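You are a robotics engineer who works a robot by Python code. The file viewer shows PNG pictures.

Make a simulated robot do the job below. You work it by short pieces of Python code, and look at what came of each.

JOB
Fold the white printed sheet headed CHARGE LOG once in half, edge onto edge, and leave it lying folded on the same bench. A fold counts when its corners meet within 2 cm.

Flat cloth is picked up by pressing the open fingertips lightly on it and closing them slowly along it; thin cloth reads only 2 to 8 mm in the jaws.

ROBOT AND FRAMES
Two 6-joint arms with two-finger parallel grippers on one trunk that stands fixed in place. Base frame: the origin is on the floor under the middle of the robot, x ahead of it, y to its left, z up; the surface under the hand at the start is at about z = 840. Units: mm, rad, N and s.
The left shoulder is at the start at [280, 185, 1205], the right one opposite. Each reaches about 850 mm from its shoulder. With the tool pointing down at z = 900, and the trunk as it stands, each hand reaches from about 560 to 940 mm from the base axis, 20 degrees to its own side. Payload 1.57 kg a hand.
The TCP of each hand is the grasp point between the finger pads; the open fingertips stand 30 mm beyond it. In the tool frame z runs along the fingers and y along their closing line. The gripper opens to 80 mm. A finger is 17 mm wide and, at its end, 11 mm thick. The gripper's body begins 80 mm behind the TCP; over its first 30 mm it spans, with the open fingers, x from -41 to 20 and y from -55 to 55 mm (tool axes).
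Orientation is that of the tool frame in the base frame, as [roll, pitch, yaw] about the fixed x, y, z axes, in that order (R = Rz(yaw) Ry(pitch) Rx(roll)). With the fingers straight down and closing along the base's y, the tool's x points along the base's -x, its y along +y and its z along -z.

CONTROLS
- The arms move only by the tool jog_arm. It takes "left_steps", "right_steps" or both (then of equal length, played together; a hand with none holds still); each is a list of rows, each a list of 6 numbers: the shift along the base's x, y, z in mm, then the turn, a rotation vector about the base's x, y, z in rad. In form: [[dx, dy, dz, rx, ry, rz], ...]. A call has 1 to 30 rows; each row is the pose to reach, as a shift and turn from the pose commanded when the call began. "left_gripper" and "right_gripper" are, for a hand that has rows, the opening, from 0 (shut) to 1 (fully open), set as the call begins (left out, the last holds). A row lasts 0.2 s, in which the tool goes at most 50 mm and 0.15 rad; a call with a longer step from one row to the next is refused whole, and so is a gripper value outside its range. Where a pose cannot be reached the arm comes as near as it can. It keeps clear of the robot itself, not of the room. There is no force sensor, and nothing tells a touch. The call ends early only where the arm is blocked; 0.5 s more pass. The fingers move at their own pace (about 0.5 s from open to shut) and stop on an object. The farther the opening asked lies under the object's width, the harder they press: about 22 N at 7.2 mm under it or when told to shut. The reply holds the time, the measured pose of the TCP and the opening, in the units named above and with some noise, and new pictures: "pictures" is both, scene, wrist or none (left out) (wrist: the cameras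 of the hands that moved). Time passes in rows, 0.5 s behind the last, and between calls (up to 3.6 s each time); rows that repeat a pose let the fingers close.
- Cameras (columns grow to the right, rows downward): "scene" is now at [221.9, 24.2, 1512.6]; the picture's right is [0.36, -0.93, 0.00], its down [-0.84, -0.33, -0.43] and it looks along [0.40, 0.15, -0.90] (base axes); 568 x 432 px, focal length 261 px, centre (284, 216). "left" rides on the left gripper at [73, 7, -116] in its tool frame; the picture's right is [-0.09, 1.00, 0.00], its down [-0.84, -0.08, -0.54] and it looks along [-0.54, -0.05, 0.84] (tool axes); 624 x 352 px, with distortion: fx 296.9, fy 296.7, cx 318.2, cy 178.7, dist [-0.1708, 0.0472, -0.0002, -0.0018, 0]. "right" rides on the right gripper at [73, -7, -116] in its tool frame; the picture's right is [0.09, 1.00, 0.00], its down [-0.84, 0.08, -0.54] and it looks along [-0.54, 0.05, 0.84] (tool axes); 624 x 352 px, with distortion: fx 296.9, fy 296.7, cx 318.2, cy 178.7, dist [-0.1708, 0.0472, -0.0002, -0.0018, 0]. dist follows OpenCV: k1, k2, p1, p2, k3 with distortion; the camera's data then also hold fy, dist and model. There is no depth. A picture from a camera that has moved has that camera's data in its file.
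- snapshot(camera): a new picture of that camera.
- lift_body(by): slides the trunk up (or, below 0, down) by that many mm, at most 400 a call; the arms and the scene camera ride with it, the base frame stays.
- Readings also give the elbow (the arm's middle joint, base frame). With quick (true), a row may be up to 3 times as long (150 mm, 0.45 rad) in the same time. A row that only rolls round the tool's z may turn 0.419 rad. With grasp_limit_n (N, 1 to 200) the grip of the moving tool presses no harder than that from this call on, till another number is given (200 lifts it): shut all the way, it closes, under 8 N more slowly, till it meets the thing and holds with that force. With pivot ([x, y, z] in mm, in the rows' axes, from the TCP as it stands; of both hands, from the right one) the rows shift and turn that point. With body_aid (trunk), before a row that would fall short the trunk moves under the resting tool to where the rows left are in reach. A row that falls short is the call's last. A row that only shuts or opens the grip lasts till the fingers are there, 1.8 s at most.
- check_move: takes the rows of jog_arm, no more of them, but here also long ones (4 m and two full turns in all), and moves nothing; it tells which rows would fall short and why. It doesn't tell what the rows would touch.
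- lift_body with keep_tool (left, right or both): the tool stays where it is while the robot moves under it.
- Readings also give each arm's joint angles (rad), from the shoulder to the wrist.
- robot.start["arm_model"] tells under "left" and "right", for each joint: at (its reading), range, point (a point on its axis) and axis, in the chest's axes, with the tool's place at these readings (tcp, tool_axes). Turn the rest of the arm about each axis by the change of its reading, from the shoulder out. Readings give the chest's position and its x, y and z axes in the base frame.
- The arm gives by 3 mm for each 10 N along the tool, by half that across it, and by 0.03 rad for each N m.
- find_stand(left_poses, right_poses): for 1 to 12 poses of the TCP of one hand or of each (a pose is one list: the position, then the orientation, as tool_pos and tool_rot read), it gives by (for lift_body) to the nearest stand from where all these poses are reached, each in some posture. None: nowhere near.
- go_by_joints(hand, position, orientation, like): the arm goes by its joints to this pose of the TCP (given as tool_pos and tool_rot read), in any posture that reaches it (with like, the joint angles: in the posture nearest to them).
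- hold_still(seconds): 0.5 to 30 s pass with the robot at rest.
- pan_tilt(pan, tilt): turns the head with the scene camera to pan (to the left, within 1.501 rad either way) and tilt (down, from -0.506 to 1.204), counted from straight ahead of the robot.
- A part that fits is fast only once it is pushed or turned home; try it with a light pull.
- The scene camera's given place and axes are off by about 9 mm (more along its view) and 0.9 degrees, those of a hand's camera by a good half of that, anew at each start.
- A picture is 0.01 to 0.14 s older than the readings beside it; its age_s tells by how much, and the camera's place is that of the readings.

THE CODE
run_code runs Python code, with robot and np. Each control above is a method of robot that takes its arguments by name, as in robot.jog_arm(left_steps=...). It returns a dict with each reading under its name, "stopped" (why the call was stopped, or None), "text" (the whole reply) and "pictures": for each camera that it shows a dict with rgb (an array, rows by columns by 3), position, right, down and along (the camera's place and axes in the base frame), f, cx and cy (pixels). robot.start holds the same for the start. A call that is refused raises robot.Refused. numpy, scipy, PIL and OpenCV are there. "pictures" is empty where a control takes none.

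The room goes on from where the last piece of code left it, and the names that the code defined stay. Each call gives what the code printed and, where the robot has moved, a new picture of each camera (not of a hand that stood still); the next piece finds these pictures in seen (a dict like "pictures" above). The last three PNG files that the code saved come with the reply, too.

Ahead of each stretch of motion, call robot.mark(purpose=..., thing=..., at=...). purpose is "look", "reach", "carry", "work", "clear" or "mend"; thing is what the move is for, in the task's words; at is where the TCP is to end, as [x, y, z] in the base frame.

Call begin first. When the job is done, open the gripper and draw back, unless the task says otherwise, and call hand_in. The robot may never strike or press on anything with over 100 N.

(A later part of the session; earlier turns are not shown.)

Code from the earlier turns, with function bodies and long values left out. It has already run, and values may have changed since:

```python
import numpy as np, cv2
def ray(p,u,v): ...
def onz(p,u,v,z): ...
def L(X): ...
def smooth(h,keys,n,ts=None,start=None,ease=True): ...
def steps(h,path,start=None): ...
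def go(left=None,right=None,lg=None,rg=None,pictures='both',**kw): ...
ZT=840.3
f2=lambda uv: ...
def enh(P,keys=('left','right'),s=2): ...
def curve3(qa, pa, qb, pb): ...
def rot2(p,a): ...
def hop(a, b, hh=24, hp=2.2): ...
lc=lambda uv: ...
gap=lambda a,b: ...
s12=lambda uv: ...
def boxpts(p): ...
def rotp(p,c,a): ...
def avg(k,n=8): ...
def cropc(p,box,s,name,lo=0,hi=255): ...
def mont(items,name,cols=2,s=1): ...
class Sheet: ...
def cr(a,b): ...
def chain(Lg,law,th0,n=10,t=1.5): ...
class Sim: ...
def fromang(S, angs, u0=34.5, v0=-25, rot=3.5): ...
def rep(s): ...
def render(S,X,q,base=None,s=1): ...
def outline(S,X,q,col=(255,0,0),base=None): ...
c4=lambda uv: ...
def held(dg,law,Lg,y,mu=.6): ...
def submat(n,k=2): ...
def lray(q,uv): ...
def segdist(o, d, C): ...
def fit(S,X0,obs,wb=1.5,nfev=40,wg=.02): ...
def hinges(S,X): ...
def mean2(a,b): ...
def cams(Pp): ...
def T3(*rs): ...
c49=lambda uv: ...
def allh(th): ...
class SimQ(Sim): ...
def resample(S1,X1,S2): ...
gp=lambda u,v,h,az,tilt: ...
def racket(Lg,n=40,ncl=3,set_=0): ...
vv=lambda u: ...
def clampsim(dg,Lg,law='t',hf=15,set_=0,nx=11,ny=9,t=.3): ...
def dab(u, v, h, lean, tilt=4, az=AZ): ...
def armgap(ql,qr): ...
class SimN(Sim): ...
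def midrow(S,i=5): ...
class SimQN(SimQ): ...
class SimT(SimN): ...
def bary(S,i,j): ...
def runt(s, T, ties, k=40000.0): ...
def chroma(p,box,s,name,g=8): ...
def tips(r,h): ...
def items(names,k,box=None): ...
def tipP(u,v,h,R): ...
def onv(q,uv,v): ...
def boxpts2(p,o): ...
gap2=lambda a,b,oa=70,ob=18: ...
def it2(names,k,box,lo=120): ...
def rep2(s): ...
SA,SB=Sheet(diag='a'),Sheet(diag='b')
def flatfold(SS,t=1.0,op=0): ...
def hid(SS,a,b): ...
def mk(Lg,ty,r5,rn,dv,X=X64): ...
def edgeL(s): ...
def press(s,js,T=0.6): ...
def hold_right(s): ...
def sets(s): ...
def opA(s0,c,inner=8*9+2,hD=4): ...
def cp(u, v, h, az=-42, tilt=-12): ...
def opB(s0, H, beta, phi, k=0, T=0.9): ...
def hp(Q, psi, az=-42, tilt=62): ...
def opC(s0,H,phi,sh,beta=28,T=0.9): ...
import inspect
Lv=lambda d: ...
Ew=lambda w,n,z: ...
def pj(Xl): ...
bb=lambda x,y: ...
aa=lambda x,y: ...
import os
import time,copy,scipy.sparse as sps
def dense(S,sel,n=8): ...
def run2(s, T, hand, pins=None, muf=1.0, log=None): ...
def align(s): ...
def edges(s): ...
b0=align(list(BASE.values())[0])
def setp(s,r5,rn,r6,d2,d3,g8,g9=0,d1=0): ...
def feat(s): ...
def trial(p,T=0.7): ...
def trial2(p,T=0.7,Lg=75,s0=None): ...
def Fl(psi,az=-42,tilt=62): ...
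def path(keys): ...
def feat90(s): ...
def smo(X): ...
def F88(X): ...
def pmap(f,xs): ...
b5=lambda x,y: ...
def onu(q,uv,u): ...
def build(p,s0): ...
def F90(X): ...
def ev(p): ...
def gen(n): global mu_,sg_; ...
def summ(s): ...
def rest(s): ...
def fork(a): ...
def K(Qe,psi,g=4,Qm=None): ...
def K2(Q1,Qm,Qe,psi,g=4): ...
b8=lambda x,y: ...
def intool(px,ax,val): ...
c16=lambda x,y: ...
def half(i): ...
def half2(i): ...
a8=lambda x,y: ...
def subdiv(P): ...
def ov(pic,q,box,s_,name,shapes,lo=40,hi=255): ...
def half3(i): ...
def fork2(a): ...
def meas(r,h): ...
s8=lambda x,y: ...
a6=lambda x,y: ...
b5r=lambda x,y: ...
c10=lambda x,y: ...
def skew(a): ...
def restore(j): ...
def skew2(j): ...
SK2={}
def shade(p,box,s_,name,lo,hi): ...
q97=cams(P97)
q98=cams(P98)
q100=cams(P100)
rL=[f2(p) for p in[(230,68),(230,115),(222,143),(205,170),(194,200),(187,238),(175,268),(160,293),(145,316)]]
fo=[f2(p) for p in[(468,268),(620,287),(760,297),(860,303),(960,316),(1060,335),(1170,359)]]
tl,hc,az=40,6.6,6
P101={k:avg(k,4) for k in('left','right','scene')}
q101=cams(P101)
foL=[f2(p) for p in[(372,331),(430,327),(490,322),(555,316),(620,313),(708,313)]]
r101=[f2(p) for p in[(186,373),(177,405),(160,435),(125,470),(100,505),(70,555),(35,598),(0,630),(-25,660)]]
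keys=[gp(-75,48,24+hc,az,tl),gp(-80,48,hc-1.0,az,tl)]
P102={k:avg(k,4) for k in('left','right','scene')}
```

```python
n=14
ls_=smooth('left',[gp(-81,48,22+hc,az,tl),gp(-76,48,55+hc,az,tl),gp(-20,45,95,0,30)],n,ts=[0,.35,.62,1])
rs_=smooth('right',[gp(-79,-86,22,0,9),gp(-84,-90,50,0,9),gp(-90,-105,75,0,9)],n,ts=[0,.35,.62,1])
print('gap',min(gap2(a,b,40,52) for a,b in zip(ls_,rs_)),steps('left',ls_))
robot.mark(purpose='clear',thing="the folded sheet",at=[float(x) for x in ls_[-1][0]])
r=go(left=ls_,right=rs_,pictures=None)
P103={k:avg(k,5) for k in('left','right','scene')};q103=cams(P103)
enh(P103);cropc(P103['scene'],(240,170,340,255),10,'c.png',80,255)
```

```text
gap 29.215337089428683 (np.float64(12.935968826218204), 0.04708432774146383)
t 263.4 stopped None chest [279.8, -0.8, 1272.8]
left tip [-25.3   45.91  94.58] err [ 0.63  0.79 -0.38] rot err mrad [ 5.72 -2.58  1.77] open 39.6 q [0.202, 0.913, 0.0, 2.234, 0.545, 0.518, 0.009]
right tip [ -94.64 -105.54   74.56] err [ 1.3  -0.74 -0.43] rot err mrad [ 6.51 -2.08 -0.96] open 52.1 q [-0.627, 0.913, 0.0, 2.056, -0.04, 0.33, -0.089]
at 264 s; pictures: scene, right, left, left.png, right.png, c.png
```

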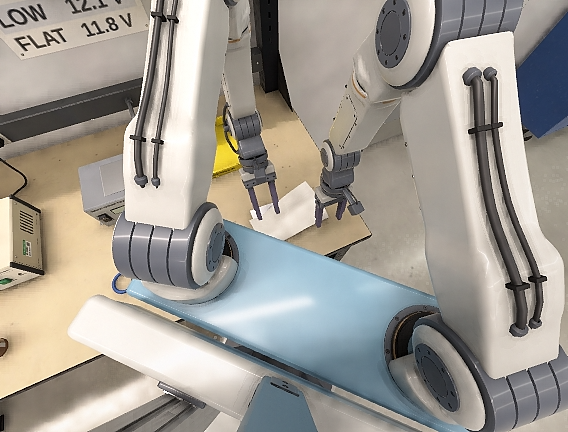

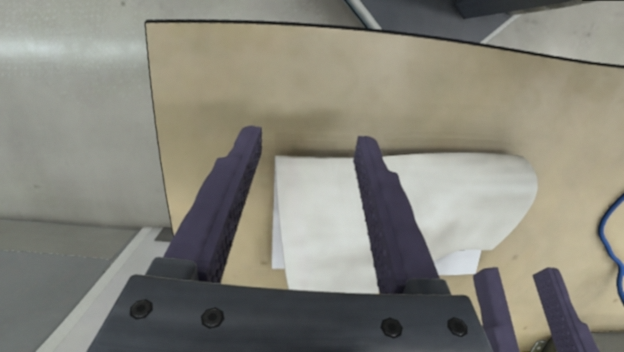

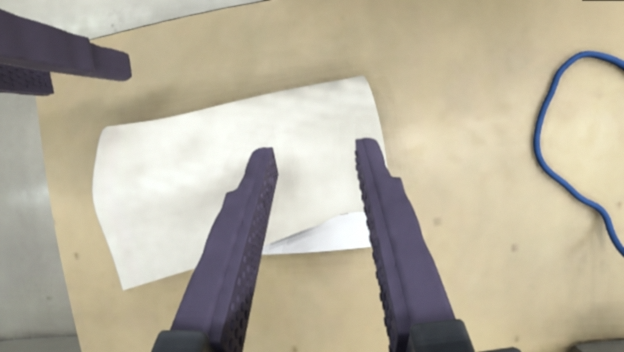

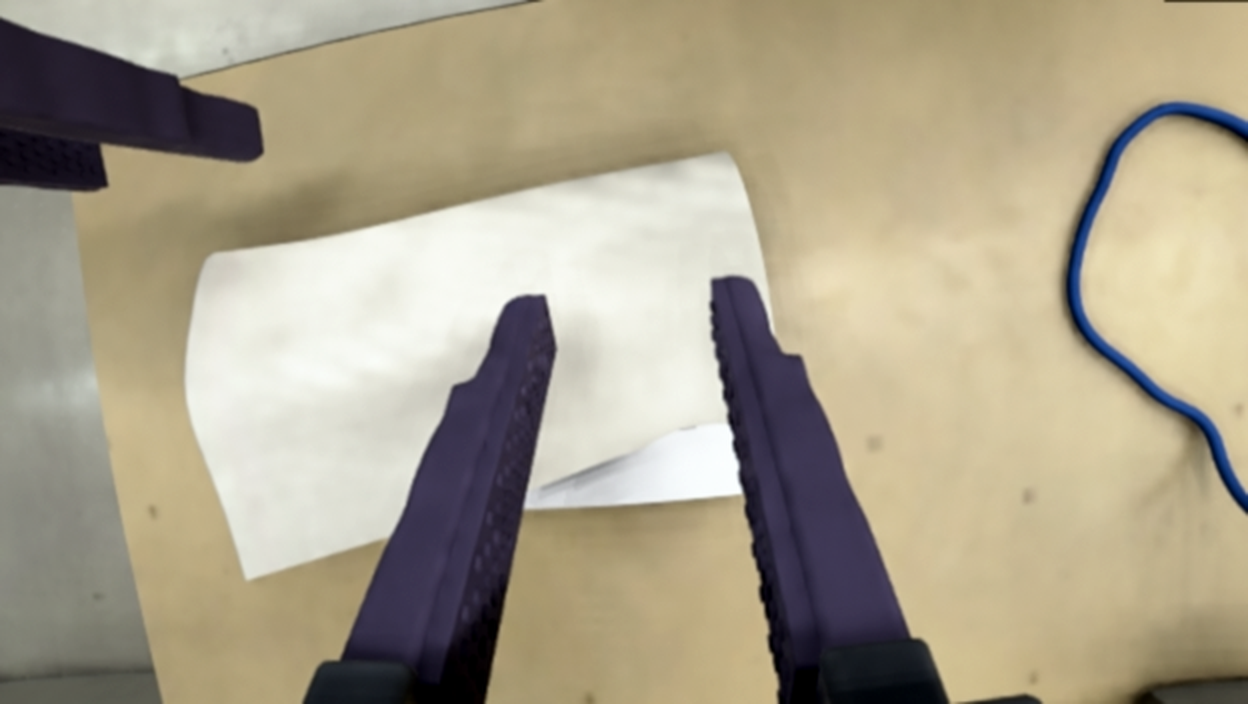

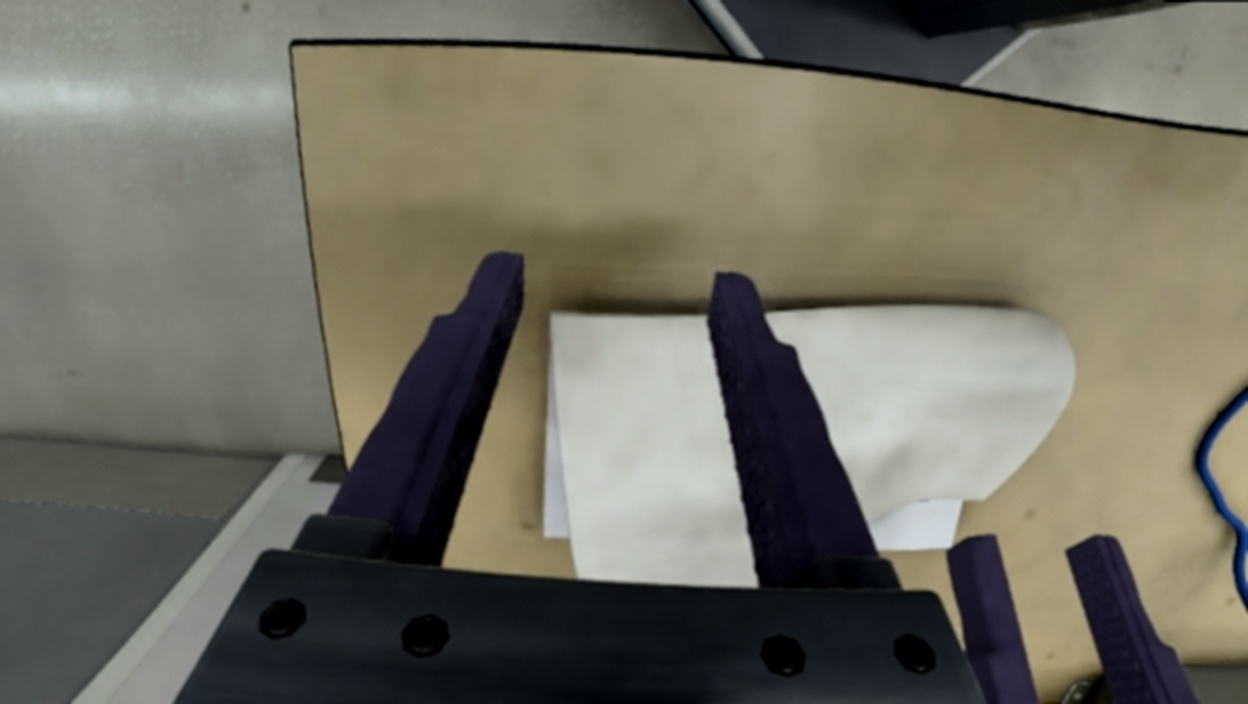

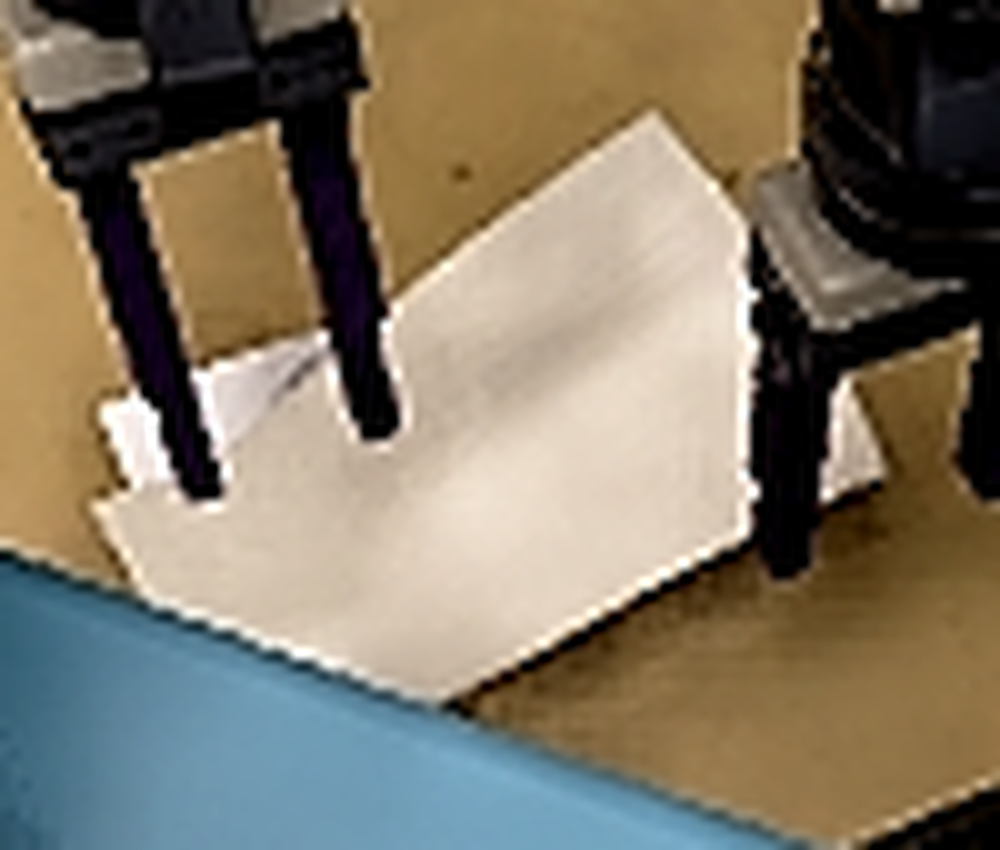

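```python
print('D',T3((q103[1],f2((985,499))),(q103[2],c10(92,508))))
print('A',T3((q103[1],f2((950,547))),(q103[2],c10(100,408))))
print('C',T3((q103[0],f2((247,580))),(q103[2],c10(657,110))))
print('fold R',T3((q103[0],f2((211,253))),(q103[1],f2((551,312))),(q103[2],c10(889,474))))
print('fold L',T3((q103[0],f2((726,152))),(q103[1],f2((1030,311)))))
print('B',[np.round(L(onz(q103[1],*f2((544,537)),ZT+h))).tolist() for h in(0,8,16)])
rL=[f2(p) for p in[(211,253),(200,275),(192,315),(186,360),(185,395),(195,435),(212,480),(230,530),(247,580)]]
rS=[c10(*p) for p in[(889,474),(870,425),(850,380),(800,300),(750,225),(705,165),(657,110)]]
rR=[f2(p) for p in[(551,312),(553,360),(558,420),(564,480),(569,537),(577,578),(590,640)]]
for a,e in curve3(q103[0],rL,q103[1],rR): print('right',np.round(a,1),round(e,1))
fL=[f2(p) for p in[(247,580),(320,560),(385,540),(525,492),(580,472),(630,452),(675,431),(725,423)]]
fS=[c10(*p) for p in[(657,110),(560,180),(480,238),(390,303),(325,348),(270,405),(225,452),(160,485),(92,508)]]
for a,e in curve3(q103[0],fL,q103[2],fS): print('far',np.round(a,1),round(e,1))
oL=[f2(p) for p in[(211,253),(270,246),(330,236),(420,214),(520,191),(620,170),(726,152)]]
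oR=[f2(p) for p in[(551,312),(630,314),(705,314),(770,311),(850,307),(950,305),(1030,311)]]
for a,e in curve3(q103[0],oL,q103[1],oR): print('fold',np.round(a,1),round(e,1))
lL=[f2(p) for p in[(726,152),(738,172),(750,210),(762,265),(773,330)]]
lR=[f2(p) for p in[(1030,311),(1055,322),(1070,345),(1076,372),(1068,405),(1045,440),(1015,472),(985,499)]]
for a,e in curve3(q103[0],lL,q103[1],lR): print('left',np.round(a,1),round(e,1))
```

```text
D (array([23.4, 97.1,  2.7]), [1.9, 1.9])
A (array([52.4, 83.7,  7.9]), [1.7, 1.7])
C (array([  55.6, -104.9,   62.7]), [0.3, 0.3])
fold R (array([ -69.5, -130.4,   28. ]), [0.5, 1.2, 1.3])
fold L (array([-85. ,  80.5,   9.3]), [4.8, 4.8])
B [[64.0, -134.0, 0.0], [57.0, -134.0, 8.0], [49.0, -133.0, 16.0]]
right [ -69.6 -131.2   28. ] 0.6
right [ -60.1 -129.9   36.2] 0.0
right [ -43.6 -127.1   45.7] 0.1
right [ -26.3 -123.7   55.1] 0.1
right [ -13.6 -121.6   59.8] 0.0
right [   1.3 -120.2   59. ] 0.1
right [  19.  -118.2   56.2] 0.0
right [  38.7 -114.7   55.2] 0.0
right [  58.3 -110.9   55.4] 0.1
far [  54.8 -103.5   64.1] 0.1
far [ 50.8 -78.2  55.1] 0.0
far [ 46.  -54.5  48.8] 0.1
far [32.7 -2.  41.6] 0.1
far [27.3 18.3 39.3] 0.0
far [24.9 35.6 22.6] 0.0
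far [20.4 53.4 10.3] 0.0
far [19.7 73.9  5.9] 0.1
fold [ -69.7 -129.9   29.1] 0.1
fold [ -69.6 -103.6   25.5] 0.0
fold [-70.7 -77.7  22.4] 0.0
fold [-75.  -39.1  20.1] 0.0
fold [-79.5   1.5  17.7] 0.1
fold [-83.3  41.3  18.3] 0.1
fold [-85.   80.5   9.3] 4.8
left [-83.4  80.7  23.6] 1.8
left [-79.5  87.   13.1] 0.0
left [-59.6  86.2  38.9] 0.0
left [-40.4  89.2  35.4] 0.0
left [-16.8  92.9  25. ] 0.1
at 264 s; pictures: none, as the robot has not moved
```

```python
import scipy.linalg as sla
S=SA;NH=len(S.H);NE=len(S.E);m0=S.m[0];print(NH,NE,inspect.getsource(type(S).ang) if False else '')
def curveW(idx):
    A=np.eye(99)[idx];Q=subdiv(A);return np.concatenate([np.linspace(a,b,8,endpoint=False) for a,b in zip(Q,Q[1:])]+[Q[-1:]])
Lw=curveW(np.arange(11)*9);Rw=curveW(np.arange(11)*9+8);hl_=len(Lw)//2
fw=np.zeros((9,99))
for j in range(9):
    if j in(0,8): fw[j,45+j]=.75;fw[j,36+j]=fw[j,54+j]=.125
    else: fw[j,45+j]=.625;fw[j,[44+j,46+j,36+j,54+j,35+j,55+j]]=1/16
CUR={'tf':curveW(90+np.arange(9)),'bf':curveW(np.arange(9)),'tl':Lw[hl_-20:],'bl':Lw[:hl_+1],'tr':Rw[hl_-3:],'br':Rw[:hl_+1],'fo':np.concatenate([np.linspace(a,b,10) for a,b in zip(fw,fw[1:])])}
PT={'A':0,'B':8,'C':98,'D':90}
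def rl(q,px): o,d=ray(q,*px);o_=L(o);return o_,L(o+d)-o_
def obs(q,conv,sig,**kw):
    out=[]
    for k,v in kw.items():
        for p in([v] if k in PT else v): out.append((k,*rl(q,conv(p)),sig*(2 if k=='fo' else 1)))
    return out
cs=lambda p:c10(*p)
OB={}
OB['F']=obs(q103[0],f2,1.5,C=(247,580),tr=[(200,275),(192,315),(186,360),(185,395),(195,435),(212,480),(230,530)],tf=[(320,560),(385,540),(525,492),(580,472),(630,452)],fo=[(211,253),(270,246),(330,236),(420,214)],tl=[(738,172),(750,210),(762,265),(773,330)],bf=[(525,510),(600,506),(680,500),(742,494)])\
 +obs(q103[1],f2,1.5,A=(950,547),B=(544,537),D=(985,499),tr=[(553,360),(558,420),(564,480),(569,537),(577,578)],br=[(547,400),(545,470)],bf=[(880,551)],bl=[(961,501)],tl=[(1055,322),(1070,345),(1076,372),(1068,405),(1045,440),(1015,472)],tf=[(961,501),(872,524)],fo=[(551,312),(630,314),(705,314)])\
 +obs(q103[2],cs,2.2,A=(100,408),C=(657,110),D=(92,508),tf=[(560,180),(480,238),(390,303),(325,348),(270,405),(225,452)],tr=[(870,425),(850,380),(750,225),(705,165)],bf=[(200,372),(325,335)],tl=[(140,590)],fo=[(889,474),(750,535)])
OB['R']=obs(q100[0],f2,1.5,A=(791,298),B=(264,373),C=(145,316),D=(773,309),tf=[(680,308),(600,299),(540,287),(460,272),(400,267),(330,269),(260,279),(200,296)],tr=[(230,115),(222,143),(205,170),(194,200),(187,238),(175,268),(160,293)],tl=[(776,250),(778,190),(773,120),(765,60),(753,0)],bf=[(400,355),(520,339),(680,315)],br=[(250,282)],bl=[(785,240),(763,0)])\
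 +obs(q100[1],f2,1.5,D=(997,639),tl=[(1040,585),(1085,532),(1125,502),(1150,470),(1168,425),(1175,385),(1170,359)],fo=[(468,268),(620,287),(760,297),(860,303),(960,316),(1060,335),(1170,359)],tr=[(455,520),(455,568)])\
 +obs(q100[2],cs,2.2,A=(103,442),D=(127,405),tf=[(200,385),(300,357),(400,322),(480,290),(560,262),(620,240)])\
 +obs(q101[0],f2,1.5,B=(150,687),fo=[(430,327),(555,316),(620,313),(708,313)],tr=[(177,405),(160,435),(125,470),(100,505),(70,555),(35,598),(0,630)],tf=[(60,658),(150,656),(230,664),(305,682)],bf=[(305,694)])
OB['P']=obs(q98[0],f2,1.5,A=(772,340),C=(48,473),D=(826,182),tf=[(752,199),(680,217),(600,244),(520,274),(440,305),(350,340),(260,376),(165,417),(110,443)],tl=[(815,110),(805,50),(798,0)],tr=[(25,428),(0,380)],bf=[(680,353),(510,376),(350,395),(170,418)],bl=[(753,200)])\
 +obs(q98[1],f2,1.5,B=(512,573),D=(1004,488),tl=[(1035,462),(1060,435),(1080,405),(1091,375),(1093,352),(1087,332),(1075,319)],tr=[(511,380),(516,425),(528,480),(545,540),(560,577)],br=[(512,450),(511,520)],fo=[(508,335),(560,331),(640,326),(705,321)])\
 +obs(q97[1],f2,1.5,tl=[(1110,528),(1150,502),(1185,468),(1207,435),(1215,408),(1208,382),(1190,362)],fo=[(500,386),(620,378),(715,371)])\
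 +obs(q98[2],cs,2.2,B=(713,183),C=(617,152),tf=[(140,548),(200,503),(270,455),(320,410),(370,362),(420,305),(480,250),(545,200)],fo=[(889,468),(780,530),(690,585)])
def dres(X,ob):
    r=[];J=[]
    for k,o,d,sg in ob:
        if k in PT:
            a=np.cross(d,[1,0,0]);a/=np.linalg.norm(a);w=np.eye(99)[PT[k]]
            for n in(a,np.cross(d,a)): r.append(n@(X[PT[k]]-o)/sg);J.append(np.outer(w,n).ravel()/sg)
        else:
            P=CUR[k]@X-o;dp=P-np.outer(P@d,d);i=int(np.argmin((dp*dp).sum(1)));t=P[min(i+2,len(P)-1)]-P[max(i-2,0)];n=np.cross(d,t);n/=np.linalg.norm(n)+1e-9
            r.append(n@P[i]/sg);J.append(np.outer(CUR[k][i],n).ravel()/sg)
    return np.array(r),np.array(J)
th_,G_=S.ang(b0.X);print(G_.shape,S.H.shape,S.SH.shape)
HI=(S.H[:,:,None]*3+np.arange(3)).reshape(NH,12);EI=(S.E[:,:,None]*3+np.arange(3)).reshape(NE,6)
def jac(X,ref):
    th,G=S.ang(X);th=th+2*np.pi*np.round((ref-th)/(2*np.pi));Jh=np.zeros((NH,297));Jh[np.arange(NH)[:,None],HI]=G.transpose(1,0,2).reshape(NH,12)
    e=X[S.E[:,1]]-X[S.E[:,0]];l=np.linalg.norm(e,axis=1);e/=l[:,None];Je=np.zeros((NE,297));Je[np.arange(NE)[:,None],EI]=np.c_[-e,e]
    return th,Jh,l-S.l0,Je,e,l
row5=np.array([hid(S,(5,j),(5,j+1)) for j in range(8)]);REF=np.zeros(NH);REF[row5]=2.3
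dX=np.random.default_rng(1).standard_normal((99,3))*1e-4;a_=jac(b0.X,REF);print(np.abs(jac(b0.X+dX,REF)[0]-a_[0]-a_[1]@dX.ravel()).max(),np.abs(a_[1]@dX.ravel()).max())
```

```text
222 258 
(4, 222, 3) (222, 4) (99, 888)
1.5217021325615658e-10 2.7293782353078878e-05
at 264 s; pictures: none, as the robot has not moved
```

```python
tmp=Sim(S,b0.X,82,'l',t=1.0)
def contacts(X):
    tmp.X=X;tmp.pairs();Wm,nn=tmp.C;g=((Wm@X)*nn).sum(1)-1.0;k=g<0
    Jc=(Wm[k][:,:,None]*nn[k][:,None,:]).reshape(-1,297);f=np.nonzero(X[:,2]<0)[0];Jf=np.eye(297)[f*3+2]
    return np.r_[g[k],X[f,2]],np.vstack([Jc,Jf])
def press(X,pts):
    # fingertip contacts: material points (i,j) held at height 0/1
    r=[];J=[]
    for i,j,z in pts:
        w=np.zeros((11,9));i0,j0=int(i),min(int(j),7);a,b=i-i0,j-j0
        if a>=b: w[i0,j0]=1-a;w[i0+1,j0]=a-b;w[i0+1,j0+1]=b
        else: w[i0,j0]=1-b;w[i0,j0+1]=b-a;w[i0+1,j0+1]=a
        w=w.ravel();r.append(w@X[:,2]-z);J.append(np.outer(w,[0,0,1]).ravel())
    return np.array(r),np.array(J).reshape(-1,297)
PR={'F':[],'P':[(.15,.65,0),(.2,1.95,0)],'R':[(i,j,z) for j in(4.95,5.3,7.3,7.65) for i,z in((5.45,.6),(4.55,0),(5,0))]}
def rowm(i): return np.array([hid(S,(i,j),(i,j+1)) for j in range(8)])
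TH0=np.zeros(NH)
for i,a in((5,130),(4,40),(3,12),(6,30),(7,10)): TH0[rowm(i)]=np.radians(a)
def geo(X,st,th0,wb=1.5,it=40):
    X=X.copy();mu=1e-2
    def res(X):
        th,Jh,e,Je,_,_=jac(X,REF);rd,Jd=dres(X,OB[st]);rc,Jc=contacts(X);rp,Jp=press(X,PR[st]);w=wb*np.sqrt(S.kw/S.kw.mean())
        return np.r_[rd,w*(th-th0),3*e,1.5*rc,2*rp],np.vstack([Jd,w[:,None]*Jh,3*Je,1.5*Jc,2*Jp]),rd
    r,J,rd=res(X)
    for k in range(it):
        d=-np.linalg.solve(J.T@J+mu*np.eye(297),J.T@r).reshape(99,3);r2,J2,rd2=res(X+d)
        if r2@r2<r@r: X+=d;r,J,rd=r2,J2,rd2;mu=max(mu/3,1e-4)
        else: mu*=5
    return X,np.sqrt((rd**2).mean())
def table(th):
    d=np.round(np.degrees(th)).astype(int);out=[]
    for i in range(1,10): out.append('r%d '%i+' '.join('%4d'%x for x in d[rowm(i)])+'  | diag%d '%i+' '.join('%4d'%d[hid(S,(i,j),(i+1,j+1))] for j in range(8))+'  | col '+' '.join('%4d'%d[hid(S,(i,j),(i+1,j))] for j in range(1,8)))
    return '\n'.join(out)
GX={};t=time.time()
XR=b0.X.copy();XR[:,0]+=5;XR[:,1]+=4
for st,X0 in(('F',SK2[('a',1.2)][0]),('P',SK2[('a',1.2)][0]),('R',XR)):
    GX[st],e=geo(X0,st,TH0,wb=3);print(st,'rms',round(e,2));print('\n'.join(table(jac(GX[st],REF)[0]).split('\n')[2:]))
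print(time.time()-t)
```

```text
F rms 0.73
r3    1    5   10   10   11   12   14   16  | diag3    0   -1   -4   -4   -4   -3   -2   -2  | col    0    1    4    4    4    3    2
r4   14   22   29   34   37   40   44   49  | diag4  -12  -12  -11  -10   -9   -9   -8   -9  | col    8    9    8    7    7    6    7
r5  113  111  108  106  104  103  103  106  | diag5   -9   -9   -8   -8   -7   -7   -8  -13  | col    7    7    6    6    5    6    9
r6   43   37   32   26   22   17   11    2  | diag6    0    0   -1   -1   -1    0    1    6  | col    1    1    1    1    1    0   -1
r7   37   32   27   23   21   19   18   18  | diag7    9    8    6    5    3    2    1    1  | col   -5   -4   -3   -2   -1   -1   -1
r8   12   17   16   15   13   12   11   13  | diag8   -5    3   10    8    7    5    4   -1  | col    0   -5   -4   -4   -3   -2    1
r9    8   10    6    8    7    7    3   -1  | diag9  -11   -7    8    7    9    7   10   10  | col    1   -9   -2   -5   -3   -6   -4
P rms 0.48
r3   -2    1    2    5    7   10   12   15  | diag3   -2   -3   -3   -3   -3   -3   -3   -4  | col    3    4    3    3    3    3    3
r4   10   16   20   24   29   33   38   43  | diag4  -11  -10   -9   -9   -9  -10  -10  -11  | col    9    8    8    7    7    8    8
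r5  103  104  106  108  110  112  115  119  | diag5  -14  -13  -13  -12  -12  -12  -13  -17  | col   10    9    9    9    9   10   12
r6   63   53   45   38   33   29   25   21  | diag6    0    0   -1   -3   -5   -6   -7   -7  | col    1    1    2    4    5    6    7
r7   42   38   33   28   22   17   14   12  | diag7    8    6    7    7    5    2   -2   -4  | col   -3   -4   -3   -2    0    3    6
r8    6   12   14   12    9    5    4    8  | diag8   -7    0    4    8   11   11    5   -7  | col    3   -2   -5   -6   -4    1   10
r9   12    8    7    5    5    4   -2    4  | diag9   -8   -2    2    6   10   13   19   -4  | col   -1   -4   -6   -7   -6   -4   16
R rms 0.76
r3    1   -1   -2   -3   -2   -2   -3   -3  | diag3    4    4    4    3   -1    0    0   -1  | col   -3   -3   -1    1    1    0    0
r4   32   29   25   19   10   10    9    9  | diag4    9    9   10   12   15   -1    1    0  | col   -6   -7   -7   -8    1   -1    0
r5  120  129  139  149  166  176  175  178  | diag5   -5   -5   -4   -5  -12    0    0   -4  | col    4    4    4    8  -12    1    2
r6   38   37   31   22    5   -6  -11  -23  | diag6   -7   -3    3    9   20    3    8   17  | col    3   -2   -6  -10  -22   -4  -10
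r7   12    0  -11  -20  -24  -18  -25  -32  | diag7    6   10   13   15   16   10   13   19  | col   -9  -14  -14  -15  -16  -11  -17
r8  -25  -34  -41  -44  -40  -29  -17    1  | diag8   15   19   20   17   10    1   -7  -14  | col  -18  -21  -17  -11   -5    2    2
r9  -35  -43  -47  -45  -38  -32  -26  -17  | diag9   42   27   26   17    7    1   -7  -21  | col  -26  -25  -15   -5    1    7   12
1.4816679954528809
at 264 s; pictures: none, as the robot has not moved
```

```python
KS=1500.;KC=60.
def static(X,th0,Lg,st,anch,it=60,tol=1e-3,extra=None):
    X=X.copy();k=Lg**3*S.kw;mu=1e-3;ai,ax=anch;Ja=np.eye(297)[np.ravel([[3*i,3*i+1] for i in ai])]
    def parts(X):
        th,Jh,e,Je,ed,l=jac(X,REF);rc,Jc=contacts(X);rp,Jp=press(X,PR[st]);ra=(X[ai,:2]-ax).ravel()
        kk=k/m0;E=.5*(kk*(th-th0)**2).sum()+.5*KS*(e@e)+X[:,2].sum()+.5*KC*(rc@rc)+.5*200*(rp@rp)+.5*2*(ra@ra)
        g=Jh.T@(kk*(th-th0))+KS*Je.T@e+np.tile([0,0,1.],99)+KC*Jc.T@rc+200*Jp.T@rp+2*Ja.T@ra
        return E,g,(Jh,kk,Je,Jc,Jp,e,ed,l,th)
    def hess(p):
        Jh,kk,Je,Jc,Jp=p[:5];return Jh.T@(kk[:,None]*Jh)+KS*Je.T@Je+KC*Jc.T@Jc+200*Jp.T@Jp+2*Ja.T@Ja
    E,g,p=parts(X)
    for n in range(it):
        H=hess(p);c=sla.cho_factor(H+mu*np.eye(297),check_finite=False);d=-sla.cho_solve(c,g,check_finite=False)
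        # second-order correction of the edge lengths
        X2=X+d.reshape(99,3);e2=np.linalg.norm(X2[S.E[:,1]]-X2[S.E[:,0]],axis=1)-S.l0-(p[5]+p[2]@d)
        X2=X2-sla.cho_solve(c,KS*p[2].T@e2,check_finite=False).reshape(99,3);E2,g2,p2=parts(X2)
        if E2<E:
            dE=E-E2;X,E,g,p=X2,E2,g2,p2;mu=max(mu/3,1e-4)
            if dE<tol and mu<.02: break
        else:
            mu*=6
            if mu>1e3: break
    return X,hess(p),p,n
print(m0,S.kw[:4])
AN={'F':([0,8],GX['F'][[0,8],:2]),'P':([0,1,2],GX['P'][[0,1,2],:2]),'R':([50,52,41,43,59,61],GX['R'][[50,52,41,43,59,61],:2])}
t=time.time()
for st in GX:
    X,H,p,n=static(GX[st],TH0,82,st,AN[st]);print(st,n,round(np.sqrt((dres(X,OB[st])[0]**2).mean()),1),np.round(X[[0,90,8,98]]).astype(int).tolist(),np.abs(p[5]).max())
print(time.time()-t)
```

```text
609.3177777777778 [2.   1.04 2.   1.04]
F 31 7.1 [[47, 85, 0], [46, 87, 0], [51, -131, 0], [53, -129, 3]] 0.007856030704015637
P 31 9.1 [[41, 89, 0], [41, 91, 0], [48, -127, 0], [51, -124, 1]] 0.00783470718252488
R 25 10.5 [[45, 86, 3], [45, 85, 4], [51, -130, 0], [51, -130, 1]] 0.12429647221124185
1.0269076824188232
at 264 s; pictures: none, as the robot has not moved
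```

```python
hi_=S.I[S.H[:,:2]];hj_=S.J[S.H[:,:2]]
isrow=hi_[:,0]==hi_[:,1];iscol=hj_[:,0]==hj_[:,1];top=hi_.mean(1)>5
SG=np.where(top,np.where(isrow,25,16),np.where(isrow,10,5)).astype(float);SG[rowm(4)]=20;SG[rowm(3)]=15;SG[row5]=25
P0=TH0.copy();P0[row5]=np.radians(115)
Dm=[]
key={(tuple(sorted(h[:2]))):n for n,h in enumerate(S.H)}
for n,h in enumerate(S.H):
    a,b=sorted(h[:2]);d=b-a;m=key.get((b,b+d))
    if m is not None and abs(S.J[b+d]-S.J[b])==abs(S.J[b]-S.J[a]): v=np.zeros(NH);v[n]=1;v[m]=-1;Dm.append(v/np.radians(6 if n in row5 else 10))
Dm=np.array(Dm);PRI=np.vstack([np.diag(1/np.radians(SG)),Dm])
def evalall(th0,Lg,Xs,sts):
    r=[];J=[];out={}
    for st in sts:
        X,H,p,n=static(Xs[st],th0,Lg,st,AN[st]);rd,Jd=dres(X,OB[st]);Jh,kk=p[:2]
        B=np.c_[Jh.T*kk,-3*Jh.T@(kk*(p[8]-th0))];r.append(rd);J.append(Jd@np.linalg.solve(H+.02*np.eye(297),B));out[st]=X
    return r,np.vstack(J),out
def fit(th0,Lg,sts=('F','P','R'),it=25,Xs=None,lgs=.12,Lg0=85):
    Xs=dict(Xs or GX);mu=30.
    def cost(r,th0,Lg): q=PRI@(th0-P0);r=np.concatenate(r);return r@r+q@q+(np.log(Lg/Lg0)/lgs)**2
    r,J,Xs=evalall(th0,Lg,Xs,sts);c=cost(r,th0,Lg)
    for k in range(it):
        A=J.T@J;g=J.T@np.concatenate(r);A[:-1,:-1]+=PRI.T@PRI;g[:-1]+=PRI.T@PRI@(th0-P0);A[-1,-1]+=1/lgs**2;g[-1]+=np.log(Lg/Lg0)/lgs**2
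        d=-np.linalg.solve(A+mu*np.diag(np.r_[np.ones(NH),30]),g);t2,L2=th0+d[:-1],Lg*np.exp(d[-1]);r2,J2,X2=evalall(t2,L2,Xs,sts);c2=cost(r2,t2,L2)
        if c2<c: th0,Lg,r,J,Xs,c=t2,L2,r2,J2,X2,c2;mu=max(mu/2.5,.5)
        else: mu*=4
    print('cost',round(c),'rms',[round(np.sqrt((x**2).mean()),2) for x in r],'Lg',round(Lg,1));return th0,Lg,Xs
th_init=(jac(GX['F'],REF)[0]+jac(GX['P'],REF)[0]+jac(GX['R'],REF)[0]*(~np.isin(np.arange(NH),row5)))/np.where(np.isin(np.arange(NH),row5),2,3)
t=time.time();F1=fit(th_init,88,it=40);print(time.time()-t);print(table(F1[0]))
for st in F1[2]: print(st,np.round(F1[2][st][[0,90,8,98]]).astype(int).tolist(),np.round(GX[st][[0,90,8,98]]).astype(int).tolist())
```

```text
cost 1811 rms [np.float64(2.24), np.float64(2.35), np.float64(2.43)] Lg 110.7
10.708799600601196
r1   34   25   17    8    2    1   -6   -8  | diag1    8    2   -3    0   -5  -23   -2   12  | col   -3   -4    2   -1    0    3    1
r2   -4   -4   -6  -11  -16  -25  -35  -34  | diag2    6    5    5    2    1    1  -10   -7  | col   -2   -4    1   -1   -2   -2    3
r3   -4    6   17   20   20   21   22   17  | diag3    0    0   -5    7    5   -1   -2   -2  | col    0   -1    0   -1   -2   -2    2
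r4   -2    2   14   33   57   79   97  110  | diag4    1    3   -4   -8    1    6   -9   -8  | col    0    0    2    3    1   -2    4
r5  119  119  117  112  104   97   91   89  | diag5   -9   -3   12  -16    0   14   22  -29  | col    1    4    9   10   12  -11    6
r6   92   85   71   54   38   24   14   11  | diag6  -24   -6    0   32  -17   11   38   25  | col   -1    3    8    9   12  -19    7
r7   63   63   63   61   54   48   43   35  | diag7  -20  -17   -4   -2   52  -15    8   59  | col   -8    1    8    4   11  -20    3
r8   14    4   -9  -21  -31  -40  -48  -51  | diag8  -14   -1    0    6   -4   60  -10    7  | col  -22   -5    4    0    7  -23    4
r9  -25  -45  -64  -78  -83  -78  -64  -54  | diag9   -2   20   21   12   16  -10   42  -22  | col  -39  -11    1   -4    5  -19    9
F [[50, 81, 12], [20, 96, 5], [52, -132, 9], [58, -99, 62]] [[50, 82, 10], [21, 95, 7], [52, -133, 13], [59, -111, 55]]
P [[43, 87, 1], [10, 101, 5], [50, -126, 12], [58, -93, 58]] [[43, 87, 0], [3, 103, 1], [51, -128, 16], [58, -98, 38]]
R [[45, 84, 19], [35, 81, 27], [47, -128, 17], [19, -120, 72]] [[43, 86, 2], [45, 78, 17], [51, -129, 13], [21, -125, 73]]
at 264 s; pictures: none, as the robot has not moved
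```

```python
def static(X,th0,Lg,st,anch,it=60,tol=1e-3,w=0):
    X=X.copy();k=Lg**3*S.kw;mu=1e-3;ai,ax=anch;Ja=np.eye(297)[np.ravel([[3*i,3*i+1] for i in ai])]
    if w: X0=X.copy();rd0,Jd=dres(X,OB[st]);JJ=w*Jd.T@Jd
    def parts(X):
        th,Jh,e,Je,ed,l=jac(X,REF);rc,Jc=contacts(X);rp,Jp=press(X,PR[st]);ra=(X[ai,:2]-ax).ravel()
        kk=k/m0;E=.5*(kk*(th-th0)**2).sum()+.5*KS*(e@e)+X[:,2].sum()+.5*KC*(rc@rc)+.5*200*(rp@rp)+.5*2*(ra@ra)
        g=Jh.T@(kk*(th-th0))+KS*Je.T@e+np.tile([0,0,1.],99)+KC*Jc.T@rc+200*Jp.T@rp+2*Ja.T@ra
        if w: rd=rd0+Jd@(X-X0).ravel();E+=.5*w*rd@rd;g+=w*Jd.T@rd
        return E,g,(Jh,kk,Je,Jc,Jp,e,ed,l,th)
    def hess(p):
        Jh,kk,Je,Jc,Jp=p[:5];return Jh.T@(kk[:,None]*Jh)+KS*Je.T@Je+KC*Jc.T@Jc+200*Jp.T@Jp+2*Ja.T@Ja+(JJ if w else 0)
    E,g,p=parts(X)
    for n in range(it):
        H=hess(p);c=sla.cho_factor(H+mu*np.eye(297),check_finite=False);d=-sla.cho_solve(c,g,check_finite=False)
        X2=X+d.reshape(99,3);e2=np.linalg.norm(X2[S.E[:,1]]-X2[S.E[:,0]],axis=1)-S.l0-(p[5]+p[2]@d)
        X2=X2-sla.cho_solve(c,KS*p[2].T@e2,check_finite=False).reshape(99,3);E2,g2,p2=parts(X2)
        if E2<E:
            dE=E-E2;X,E,g,p=X2,E2,g2,p2;mu=max(mu/3,1e-4)
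            if dE<tol and mu<.02: break
        else:
            mu*=6
            if mu>1e3: break
    return X,hess(p),p,n
WD=0;RS=1
def evalall(th0,Lg,Xs,sts):
    r=[];J=[];out={}
    for st in sts:
        X,H,p,n=static(Xs[st],th0,Lg,st,AN[st],w=WD);rd,Jd=dres(X,OB[st]);Jh,kk=p[:2]
        B=np.c_[Jh.T*kk,-3*Jh.T@(kk*(p[8]-th0))];r.append(RS*rd);J.append(RS*Jd@np.linalg.solve(H+.005*np.eye(297),B));out[st]=X
    return r,np.vstack(J),out
def homo(Lg0,sts=('F','P','R'),lgs=.1):
    global WD,RS
    th,Lg,Xs=th_init.copy(),Lg0,dict(GX)
    for WD,RS in((1.,1.5),(.2,1.2),(.04,1),(.008,1),(0,1)): th,Lg,Xs=fit(th,Lg,sts,it=10,Xs=Xs,Lg0=Lg0,lgs=lgs)
    return th,Lg,Xs
t=time.time();F1=homo(85);print(time.time()-t);print(table(F1[0]))
for st in F1[2]: print(st,np.round(F1[2][st][[0,90,8,98]]).astype(int).tolist(),np.round(GX[st][[0,90,8,98]]).astype(int).tolist())
```

```text
cost 1173 rms [np.float64(1.59), np.float64(1.5), np.float64(2.1)] Lg 59.9
cost 1328 rms [np.float64(1.68), np.float64(1.83), np.float64(1.93)] Lg 61.9
cost 1421 rms [np.float64(1.85), np.float64(2.18), np.float64(1.67)] Lg 63.0
cost 1678 rms [np.float64(2.34), np.float64(2.38), np.float64(1.82)] Lg 63.1
cost 1632 rms [np.float64(2.2), np.float64(2.42), np.float64(1.77)] Lg 65.3
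28.57900357246399
r1   28   25   20   14    9    5    2    0  | diag1    0    0   -1   -1   -1    7    8    9  | col    0    0    0    0    1   -1    0
r2    2    3    4    5    6    6    6    4  | diag2   -3   -2   -1   -1   -2    1    6   12  | col    1    1    0    1    0   -1   -1
r3   -4   -1    5   10   15   21   31   40  | diag3   -4   -5   -6   -3    0   -2   -1    0  | col    1    2    0    1    0    0    1
r4  -29  -25  -17   -3   15   28   37   44  | diag4   -2   -2   -5  -10  -13    1  -13   -6  | col    1    1    2    5    4    1    4
r5   69   66   61   57   53   50   48   50  | diag5   -1   -2    3  -15  -21  -31   24  -56  | col    1    1    5   10   22    1    9
r6   41   45   47   46   47   39   30   16  | diag6  -17  -11   -8   10  -25   -5  -22   63  | col    3    1    4   15   20   -2   -6
r7   58   55   47   30   -3  -44  -80 -110  | diag7  -34  -11   -7   -6   27   -1    8   14  | col   -2   -3    2    8    9   -6  -21
r8   -3  -18  -39  -57  -68  -63  -55  -44  | diag8  -22   -7    7    6    4   12   -1   -2  | col  -15  -14   -4    2    7   -5  -18
r9  -36  -51  -68  -71  -65  -52  -36  -22  | diag9    0    2   30   15    5    0   -4  -22  | col  -29  -26   -5    1    9    0  -10
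F [[50, 82, 9], [19, 96, 3], [52, -133, 15], [63, -104, 52]] [[50, 82, 10], [21, 95, 7], [52, -133, 13], [59, -111, 55]]
P [[43, 87, 1], [10, 100, 3], [50, -128, 12], [58, -99, 53]] [[43, 87, 0], [3, 103, 1], [51, -128, 16], [58, -98, 38]]
R [[44, 86, 9], [40, 82, 25], [50, -129, 15], [19, -122, 71]] [[43, 86, 2], [45, 78, 17], [51, -129, 13], [21, -125, 73]]
at 264 s; pictures: none, as the robot has not moved
```

```python
def press(X,pts):
    r=[];J=[]
    for i,j,z in pts:
        w=np.zeros((11,9));i0,j0=int(i),min(int(j),7);a,b=i-i0,j-j0
        w[i0:i0+2,j0:j0+2]=np.outer([1-a,a],[1-b,b]);w=w.ravel();r.append(w@X[:,2]-z);J.append(np.outer(w,[0,0,1]).ravel())
    return np.array(r),np.array(J).reshape(-1,297)
def dg(i,j):
    try: return hid(S,(i,j),(i+1,j+1))
    except IndexError: return hid(S,(i,j+1),(i+1,j))
def table(th,i0=1):
    d=np.round(np.degrees(th)).astype(int)
    return '\n'.join('r%d '%i+' '.join('%4d'%x for x in d[rowm(i)])+' |d '+' '.join('%3d'%d[dg(i,j)] for j in range(8))+' |c '+' '.join('%3d'%d[hid(S,(i,j),(i+1,j))] for j in range(1,8)) for i in range(i0,10))
GX0=dict(GX)
def setup(diag,r5=115,s5=25):
    global S,HI,EI,row5,REF,tmp,TH0,P0,PRI,th_init,GX,AN
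    S=type(SA)(11,9,diag);HI=(S.H[:,:,None]*3+np.arange(3)).reshape(NH,12);EI=(S.E[:,:,None]*3+np.arange(3)).reshape(NE,6)
    row5=rowm(5);REF=np.zeros(NH);REF[row5]=2.3;tmp=Sim(S,b0.X,82,'l',t=1.0);TH0=np.zeros(NH)
    for i,a in((5,r5),(4,35),(3,12),(6,30),(7,10)): TH0[rowm(i)]=np.radians(a)
    P0=TH0.copy();hi_=S.I[S.H[:,:2]];isrow=hi_[:,0]==hi_[:,1];top=hi_.mean(1)>5
    SG=np.where(top,np.where(isrow,28,22),np.where(isrow,10,6)).astype(float);SG[rowm(4)]=20;SG[rowm(3)]=15;SG[row5]=s5
    key={(tuple(sorted(h[:2]))):n for n,h in enumerate(S.H)};Dm=[]
    for n,h in enumerate(S.H):
        a,b=sorted(h[:2]);d=b-a;m=key.get((b,b+d))
        if m is not None and (S.J[b+d]-S.J[b])==(S.J[b]-S.J[a]): v=np.zeros(NH);v[n]=1;v[m]=-1;Dm.append(v/np.radians(6 if n in row5 else 16 if top[n] else 8))
    PRI=np.vstack([np.diag(1/np.radians(SG)),np.array(Dm)])
    GX={st:geo(GX0[st],st,TH0,wb=3)[0] for st in GX0}
    m5=np.isin(np.arange(NH),row5);th_init=(jac(GX['F'],REF)[0]+jac(GX['P'],REF)[0]+jac(GX['R'],REF)[0]*~m5)/np.where(m5,2,3)
import io,contextlib
def job(a):
    b=io.StringIO()
    with contextlib.redirect_stdout(b):
        setup(a[0],a[1],a[2]);F=homo(a[3])
    return F,b.getvalue().strip().split('\n')[-1]+'\n'+table(F[0],3)
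os.environ['OMP_NUM_THREADS']='1'
t=time.time();jobs=[('b',115,25,85),('alt',115,25,85)];FO=[job(j) for j in jobs]
for j,o in zip(jobs,FO): print(j,o[1])
print(time.time()-t)
```

```text
('b', 115, 25, 85) cost 758 rms [np.float64(1.27), np.float64(1.42), np.float64(1.5)] Lg 64.0
r3    4    5    7   10   13   17   23   28 |d  -2   1   2   1   1   0   0   3 |c   0   0   0   0   0   1  -2
r4    4    7   11   15   18   20   22   24 |d   4   3   2   2   0  -1   2  17 |c  -1   0   0   1   1   3  -5
r5   81   76   69   60   50   38   29   25 |d   1   3   0  -2 -11 -10  30  28 |c   0   2   2   5   2  13 -13
r6   24   30   34   36   40   41   18    4 |d  14  -2  -3 -12 -13  -3  14 -50 |c  -4   2   7  11  -1  46 -14
r7   33   33   39   47   48   45   42   26 |d -10   8   3 -27 -24  14 -81  12 |c  -3   2   5  15   4  45  -1
r8  -26  -22  -22  -25  -27  -30  -15    7 |d  25   9 -48 -30 -10 -47  45 -13 |c  -8   5   7  14  13  26 -12
r9  -19  -23  -29  -30  -28  -25  -38  -39 |d   6 -73 -30 -17 -16  20  -1  25 |c  -8  14   7  13  10  32 -21
('alt', 115, 25, 85) cost 900 rms [np.float64(1.78), np.float64(1.67), np.float64(1.46)] Lg 68.4
r3    0    1    4    9   14   19   25   33 |d  -1  -4   4  -1  -1  -9   0   4 |c   0   0   0   2   0   2   0
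r4    9   10   12   15   21   24   25   25 |d  -2   5  -4   4   0   0 -12  15 |c  -1   0   0   1   1   2   1
r5   81   78   73   65   57   47   42   41 |d   8  -1   6  -4  -8   8  25 -29 |c  -1   0   1   1   4   6   3
r6   44   41   33   30   30   28   21   18 |d  -6   5   9 -10   1   5  11 -69 |c  -6  -2   2   2   7  28   9
r7   39   41   46   56   50   26    7  -13 |d   7   3   2   1 -25  21 -76  22 |c -14   0  -1   3   4  32  20
r8   -7  -13  -29  -34  -30  -18    7   18 |d -11  -9  20 -40  -5 -32   4  24 |c -27   5  -2   6   2  20  27
r9  -26  -37  -42  -42  -39  -33  -25  -13 |d   0  38 -44  30  -8  -5  32 -20 |c -53   7  -2   7  -3  16  35
65.58029246330261
at 264 s; pictures: none, as the robot has not moved
```

```python
def job(a):
    b=io.StringIO()
    with contextlib.redirect_stdout(b):
        setup(a[0],a[1],a[2]);F=homo(a[3],lgs=.002)
    return F,b.getvalue().strip().split('\n')[-1]+'\n'+table(F[0],3)
t=time.time();jobs=[('b',100,40,75),('b',100,40,90),('b',100,40,110)];FB=[job(j) for j in jobs]
for j,o in zip(jobs,FB): print(j,o[1])
print(time.time()-t)
```

```text
('b', 100, 40, 75) cost 1311 rms [np.float64(1.49), np.float64(2.84), np.float64(2.22)] Lg 74.8
r3    0    0    2    4    6   10   16   20 |d  -2  -1  -1   2   1   1   0   3 |c   0  -1  -1   0   1   0  -1
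r4   16   17   19   22   25   24   25   27 |d  -2   2   6   4  -2  -3   4  10 |c  -1  -1  -1   1   2   1  -3
r5   78   78   75   70   64   54   46   43 |d  10  14   6  -2 -22  -1  19  46 |c  -4  -2   0   6   3   6  -6
r6   36   35   33   35   48   56   47   37 |d  23   2  -4 -17   4  -3  27 -57 |c  -7  -2   2   4   0  23  -2
r7   16   17   24   30   27   23   22   18 |d  -3   5   0 -10 -23  21 -59 -18 |c  -4  -4   0   7   5  22   2
r8  -11  -13  -18  -24  -30  -35  -28  -24 |d   7   0 -30 -45   5 -32  -4  10 |c  -2  -2   6   9  14   8   2
r9  -18  -23  -30  -35  -35  -26  -21  -18 |d  -5 -43 -61   1  -9   8  10  33 |c   1   2  12   8  11   1   2
('b', 100, 40, 90) cost 1349 rms [np.float64(2.1), np.float64(2.32), np.float64(2.19)] Lg 89.8
r3   11   14   20   27   30   23   13    6 |d  -2  -1  -1  -7  -3   2   4   7 |c  -1   0   3   4   0  -2  -2
r4    5    6    8   13   16   14   11    8 |d   1   3   2   0  -3  -3   6   3 |c  -2   0   1   3   2  -2   0
r5   80   80   78   77   75   71   68   66 |d   5   6  -2  -5 -16  11   4  59 |c  -4   1   2   9   2  -4   5
r6   32   37   39   45   51   54   56   48 |d  29  -8   7 -17  21  11  27 -77 |c -10   0  -1  10   4  -9  15
r7   38   35   36   35   25    2  -15  -12 |d -19  14 -13   7 -31 -21 -36 -17 |c  -6  -2   1  14  20   4   1
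r8  -20  -21  -21  -25  -24  -18  -12  -14 |d  16 -11  -8 -50 -21  -6 -24  17 |c  -1  -4   9   8  24   5   1
r9  -25  -34  -34  -34  -28  -21  -10   -6 |d -30  -1 -66  -6   1  -5  21  29 |c   9  -9  17   1  26  -1  -1
('b', 100, 40, 110) cost 1803 rms [np.float64(2.49), np.float64(2.81), np.float64(2.45)] Lg 109.5
r3   21   20   18   16   12    8    8   10 |d  -9  -8  -2   3   5   4   3   9 |c   0  -2  -1  -1   1  -1   0
r4   19   16   13   10    5   -2   -8  -11 |d -12  -1   5   5  -1  -2   8   5 |c   0  -1  -1   1   2  -1   0
r5  100  101   99   95   89   80   74   71 |d  10  12   7  -3 -17   8  13  85 |c  -4  -2   2   7  -2   0   4
r6   58   53   50   46   46   35   20   -9 |d  15   3 -18 -23  -3   6  14 -66 |c  -5  -2   5   7   0   7  28
r7   39   38   44   49   47   26   14   18 |d  -9 -12 -11  -1 -53 -27 -22  -5 |c   0  -3   4   5  15  17  16
r8    3    5    4    1   -4    0    2    8 |d  -6  -4  -6 -89 -19 -11   7  22 |c   2  -2   5   6  14  20  13
r9  -10  -13  -21  -22  -15  -11  -11  -11 |d   0 -26 -113  -1  -3  11  22  18 |c   2   4  15  -2  14  19  14
108.4676160812378
at 264 s; pictures: none, as the robot has not moved
```

```python
ENS=[('b',FO[0][0]),('b',FB[0][0]),('b',FB[1][0]),('b',FB[2][0]),('alt',FO[1][0]),('a',F1)]
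SS={d:type(SA)(11,9,d) for d in('a','b','alt')}
def mksim(e,st='F',yld=3.):
    d,(th,Lg,Xs)=e;s=Sim(SS[d],Xs[st],Lg,'l',mu=.6,mup=.5,yld=yld,t=1.0,damp=12.);s.th0=th.copy()
    ref=np.zeros(NH);ref[[hid(SS[d],(5,j),(5,j+1)) for j in range(8)]]=2.3;s.prev=ref;return s
def flipt(e):
    s=mksim(e);s.run(.6);a=summ(s);out=[a]
    for mode in(0,1):
        s=mksim(e)
        if mode:
            i=np.abs(SS['a'].I-5);s.X=np.c_[-90+27.7*i,85-27*SS['a'].J,1+np.sign(SS['a'].I-5)*np.minimum(i,1)*4+4.]
        s.X=s.X*[1,-1,-1];s.X[:,2]-=s.X[:,2].min();s.run(1.3);X=np.round(s.X[[0,90,8,98]]).astype(int);out.append(summ(s)+' h%s'%X[:,2].tolist())
    return out
t=time.time()
for e,o in zip(ENS,pmap(flipt,ENS)): print(e[0],round(e[1][1]),' || '.join(o))
print(time.time()-t)
```

```text
b 64 DA [-27  18  -6]=33 CB 73 top 73 || DA [-17 -24  12]=31 CB 47 top 46 h[14, 27, 0, 7] || DA [-14 -26  12]=31 CB 47 top 46 h[15, 27, 0, 6]
b 75 DA [-27  19  -6]=33 CB 69 top 68 || DA [-21 -22  11]=31 CB 36 top 42 h[8, 20, 0, 5] || DA [-17 -24  11]=31 CB 35 top 42 h[9, 20, 0, 5]
b 90 DA [-26  16 -13]=33 CB 63 top 63 || DA [-21 -18  11]=30 CB 31 top 47 h[23, 35, 11, 6] || DA [-17 -23  12]=31 CB 31 top 47 h[22, 34, 8, 6]
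b 110 DA [-28  -5 -10]=30 CB 42 top 65 || DA [-27   2  11]=29 CB 38 top 68 h[35, 46, 56, 36] || DA [-27  -4  11]=29 CB 37 top 69 h[35, 46, 57, 36]
alt 68 DA [-29  15  -7]=32 CB 84 top 89 || DA [-20 -22   5]=30 CB 51 top 48 h[27, 32, 0, 9] || DA [-15 -24   3]=28 CB 51 top 48 h[28, 31, 0, 10]
a 65 DA [-27  16  -3]=31 CB 59 top 63 || DA [ -2 -15 -27]=31 CB 41 top 60 h[36, 9, 0, 0] || DA [  3 -15 -27]=31 CB 44 top 62 h[39, 12, 0, 0]
29.591569662094116
at 264 s; pictures: none, as the robot has not moved
```

```python
setup('b',100,40)
def free(th,Lg,X):
    X=static(X,th,Lg,'F',AN['F'],it=150,tol=2e-4)[0];d=X[90]-X[0];c=X[98]-X[8]
    return X,'DA%s CB%s'%(np.round(d).astype(int).tolist(),np.round(c).astype(int).tolist())
mi=S.I[S.H[:,:2]].mean(1);mj=S.J[S.H[:,:2]].mean(1);isrow=S.I[S.H[:,0]]==S.I[S.H[:,1]]
def mod(th,nm):
    th=th.copy();rad=np.radians
    if nm=='r5=80': th[row5]=rad(80)
    if nm=='r5=100': th[row5]=rad(100)
    if nm=='r5=130': th[row5]=rad(130)
    if nm=='top right 0': th[(mi>5)&(mj>4)&~(isrow&(mi==6))]=0
    if nm=='top left 0': th[(mi>5)&(mj<=4)&~(isrow&(mi==6))]=0
    if nm=='rows>6.6 0': th[mi>6.6]=0
    if nm=='rows>7.6 0': th[mi>7.6]=0
    if nm=='valleys 0': th[mi>5]=np.maximum(th[mi>5],0)
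    if nm=='valleys -25': th[mi>5]=np.maximum(th[mi>5],rad(-25))
    if nm=='ridges 0': th[mi>6.1]=np.minimum(th[mi>6.1],0)
    if nm=='r7 left 0': th[isrow&(mi==7)&(mj<4)]=0
    if nm=='r6 right 85': th[isrow&(mi==6)&(mj>5)]=rad(85)
    if nm=='r4 left 80': th[isrow&(mi==4)&(mj<3)]=rad(80)
    return th
for nm in['none','r5=80','r5=100','r5=130','top right 0','top left 0','rows>6.6 0','rows>7.6 0','valleys 0','valleys -25','ridges 0','r7 left 0','r6 right 85','r4 left 80']:
    print(nm.ljust(12),' | '.join(free(mod(e[1][0],nm),e[1][1],e[1][2]['F'])[1] for e in ENS[:3]))
```

```text
none         DA[-29, 12, -8] CB[3, 29, 49] | DA[-29, 15, -9] CB[4, 30, 46] | DA[-29, 16, -12] CB[4, 33, 46]
r5=80        DA[-28, 12, -5] CB[2, 21, 16] | DA[-29, 17, -6] CB[5, 27, 23] | DA[-30, 19, -11] CB[5, 33, 38]
r5=100       DA[-24, 10, -4] CB[0, 18, 11] | DA[-18, 13, -1] CB[-6, 24, 38] | DA[-22, 15, -8] CB[-2, 26, 30]
r5=130       DA[-12, 5, 3] CB[-18, 18, 50] | DA[-9, 6, 0] CB[-13, 16, 38] | DA[-12, 9, -8] CB[-11, 20, 42]
top right 0  DA[-26, 19, -7] CB[9, 25, 8] | DA[-22, 16, -4] CB[10, 22, 24] | DA[-19, 9, -8] CB[1, 14, 21]
top left 0   DA[-20, 16, -9] CB[4, 29, -4] | DA[-20, 15, -5] CB[7, 21, 21] | DA[-17, 14, -2] CB[3, 19, 25]
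rows>6.6 0   DA[-15, 28, -7] CB[30, 33, -10] | DA[-19, 17, -5] CB[10, 21, 8] | DA[-13, 15, 11] CB[7, 18, 16]
rows>7.6 0   DA[-33, 17, -13] CB[4, 22, 8] | DA[-28, 19, -7] CB[9, 28, 21] | DA[-30, 17, -7] CB[5, 28, 29]
valleys 0    DA[-35, 13, -10] CB[-27, 18, -6] | DA[-30, 17, -9] CB[-8, 20, 0] | DA[-39, 19, 18] CB[-15, 27, -13]
valleys -25  DA[-32, 16, -8] CB[-1, 30, 3] | DA[-30, 19, -10] CB[6, 27, 3] | DA[-31, 16, -13] CB[3, 25, 8]
ridges 0     DA[-15, 21, -1] CB[-11, 53, 98] | DA[-17, 15, -6] CB[-18, 48, 98] | DA[-11, 10, -13] CB[-16, 48, 100]
r7 left 0    DA[-20, 14, -4] CB[12, 29, 47] | DA[-19, 20, -4] CB[2, 45, 78] | DA[-11, 17, -6] CB[9, 36, 63]
r6 right 85  DA[-30, -3, -7] CB[-28, 5, 26] | DA[-26, 5, -8] CB[-11, 18, 44] | DA[-29, 8, -13] CB[-10, 22, 44]
r4 left 80   DA[-7, 7, 0] CB[20, 20, 42] | DA[-5, 16, 2] CB[16, 34, 60] | DA[-7, 12, -7] CB[12, 29, 55]
at 264 s; pictures: none, as the robot has not moved
```

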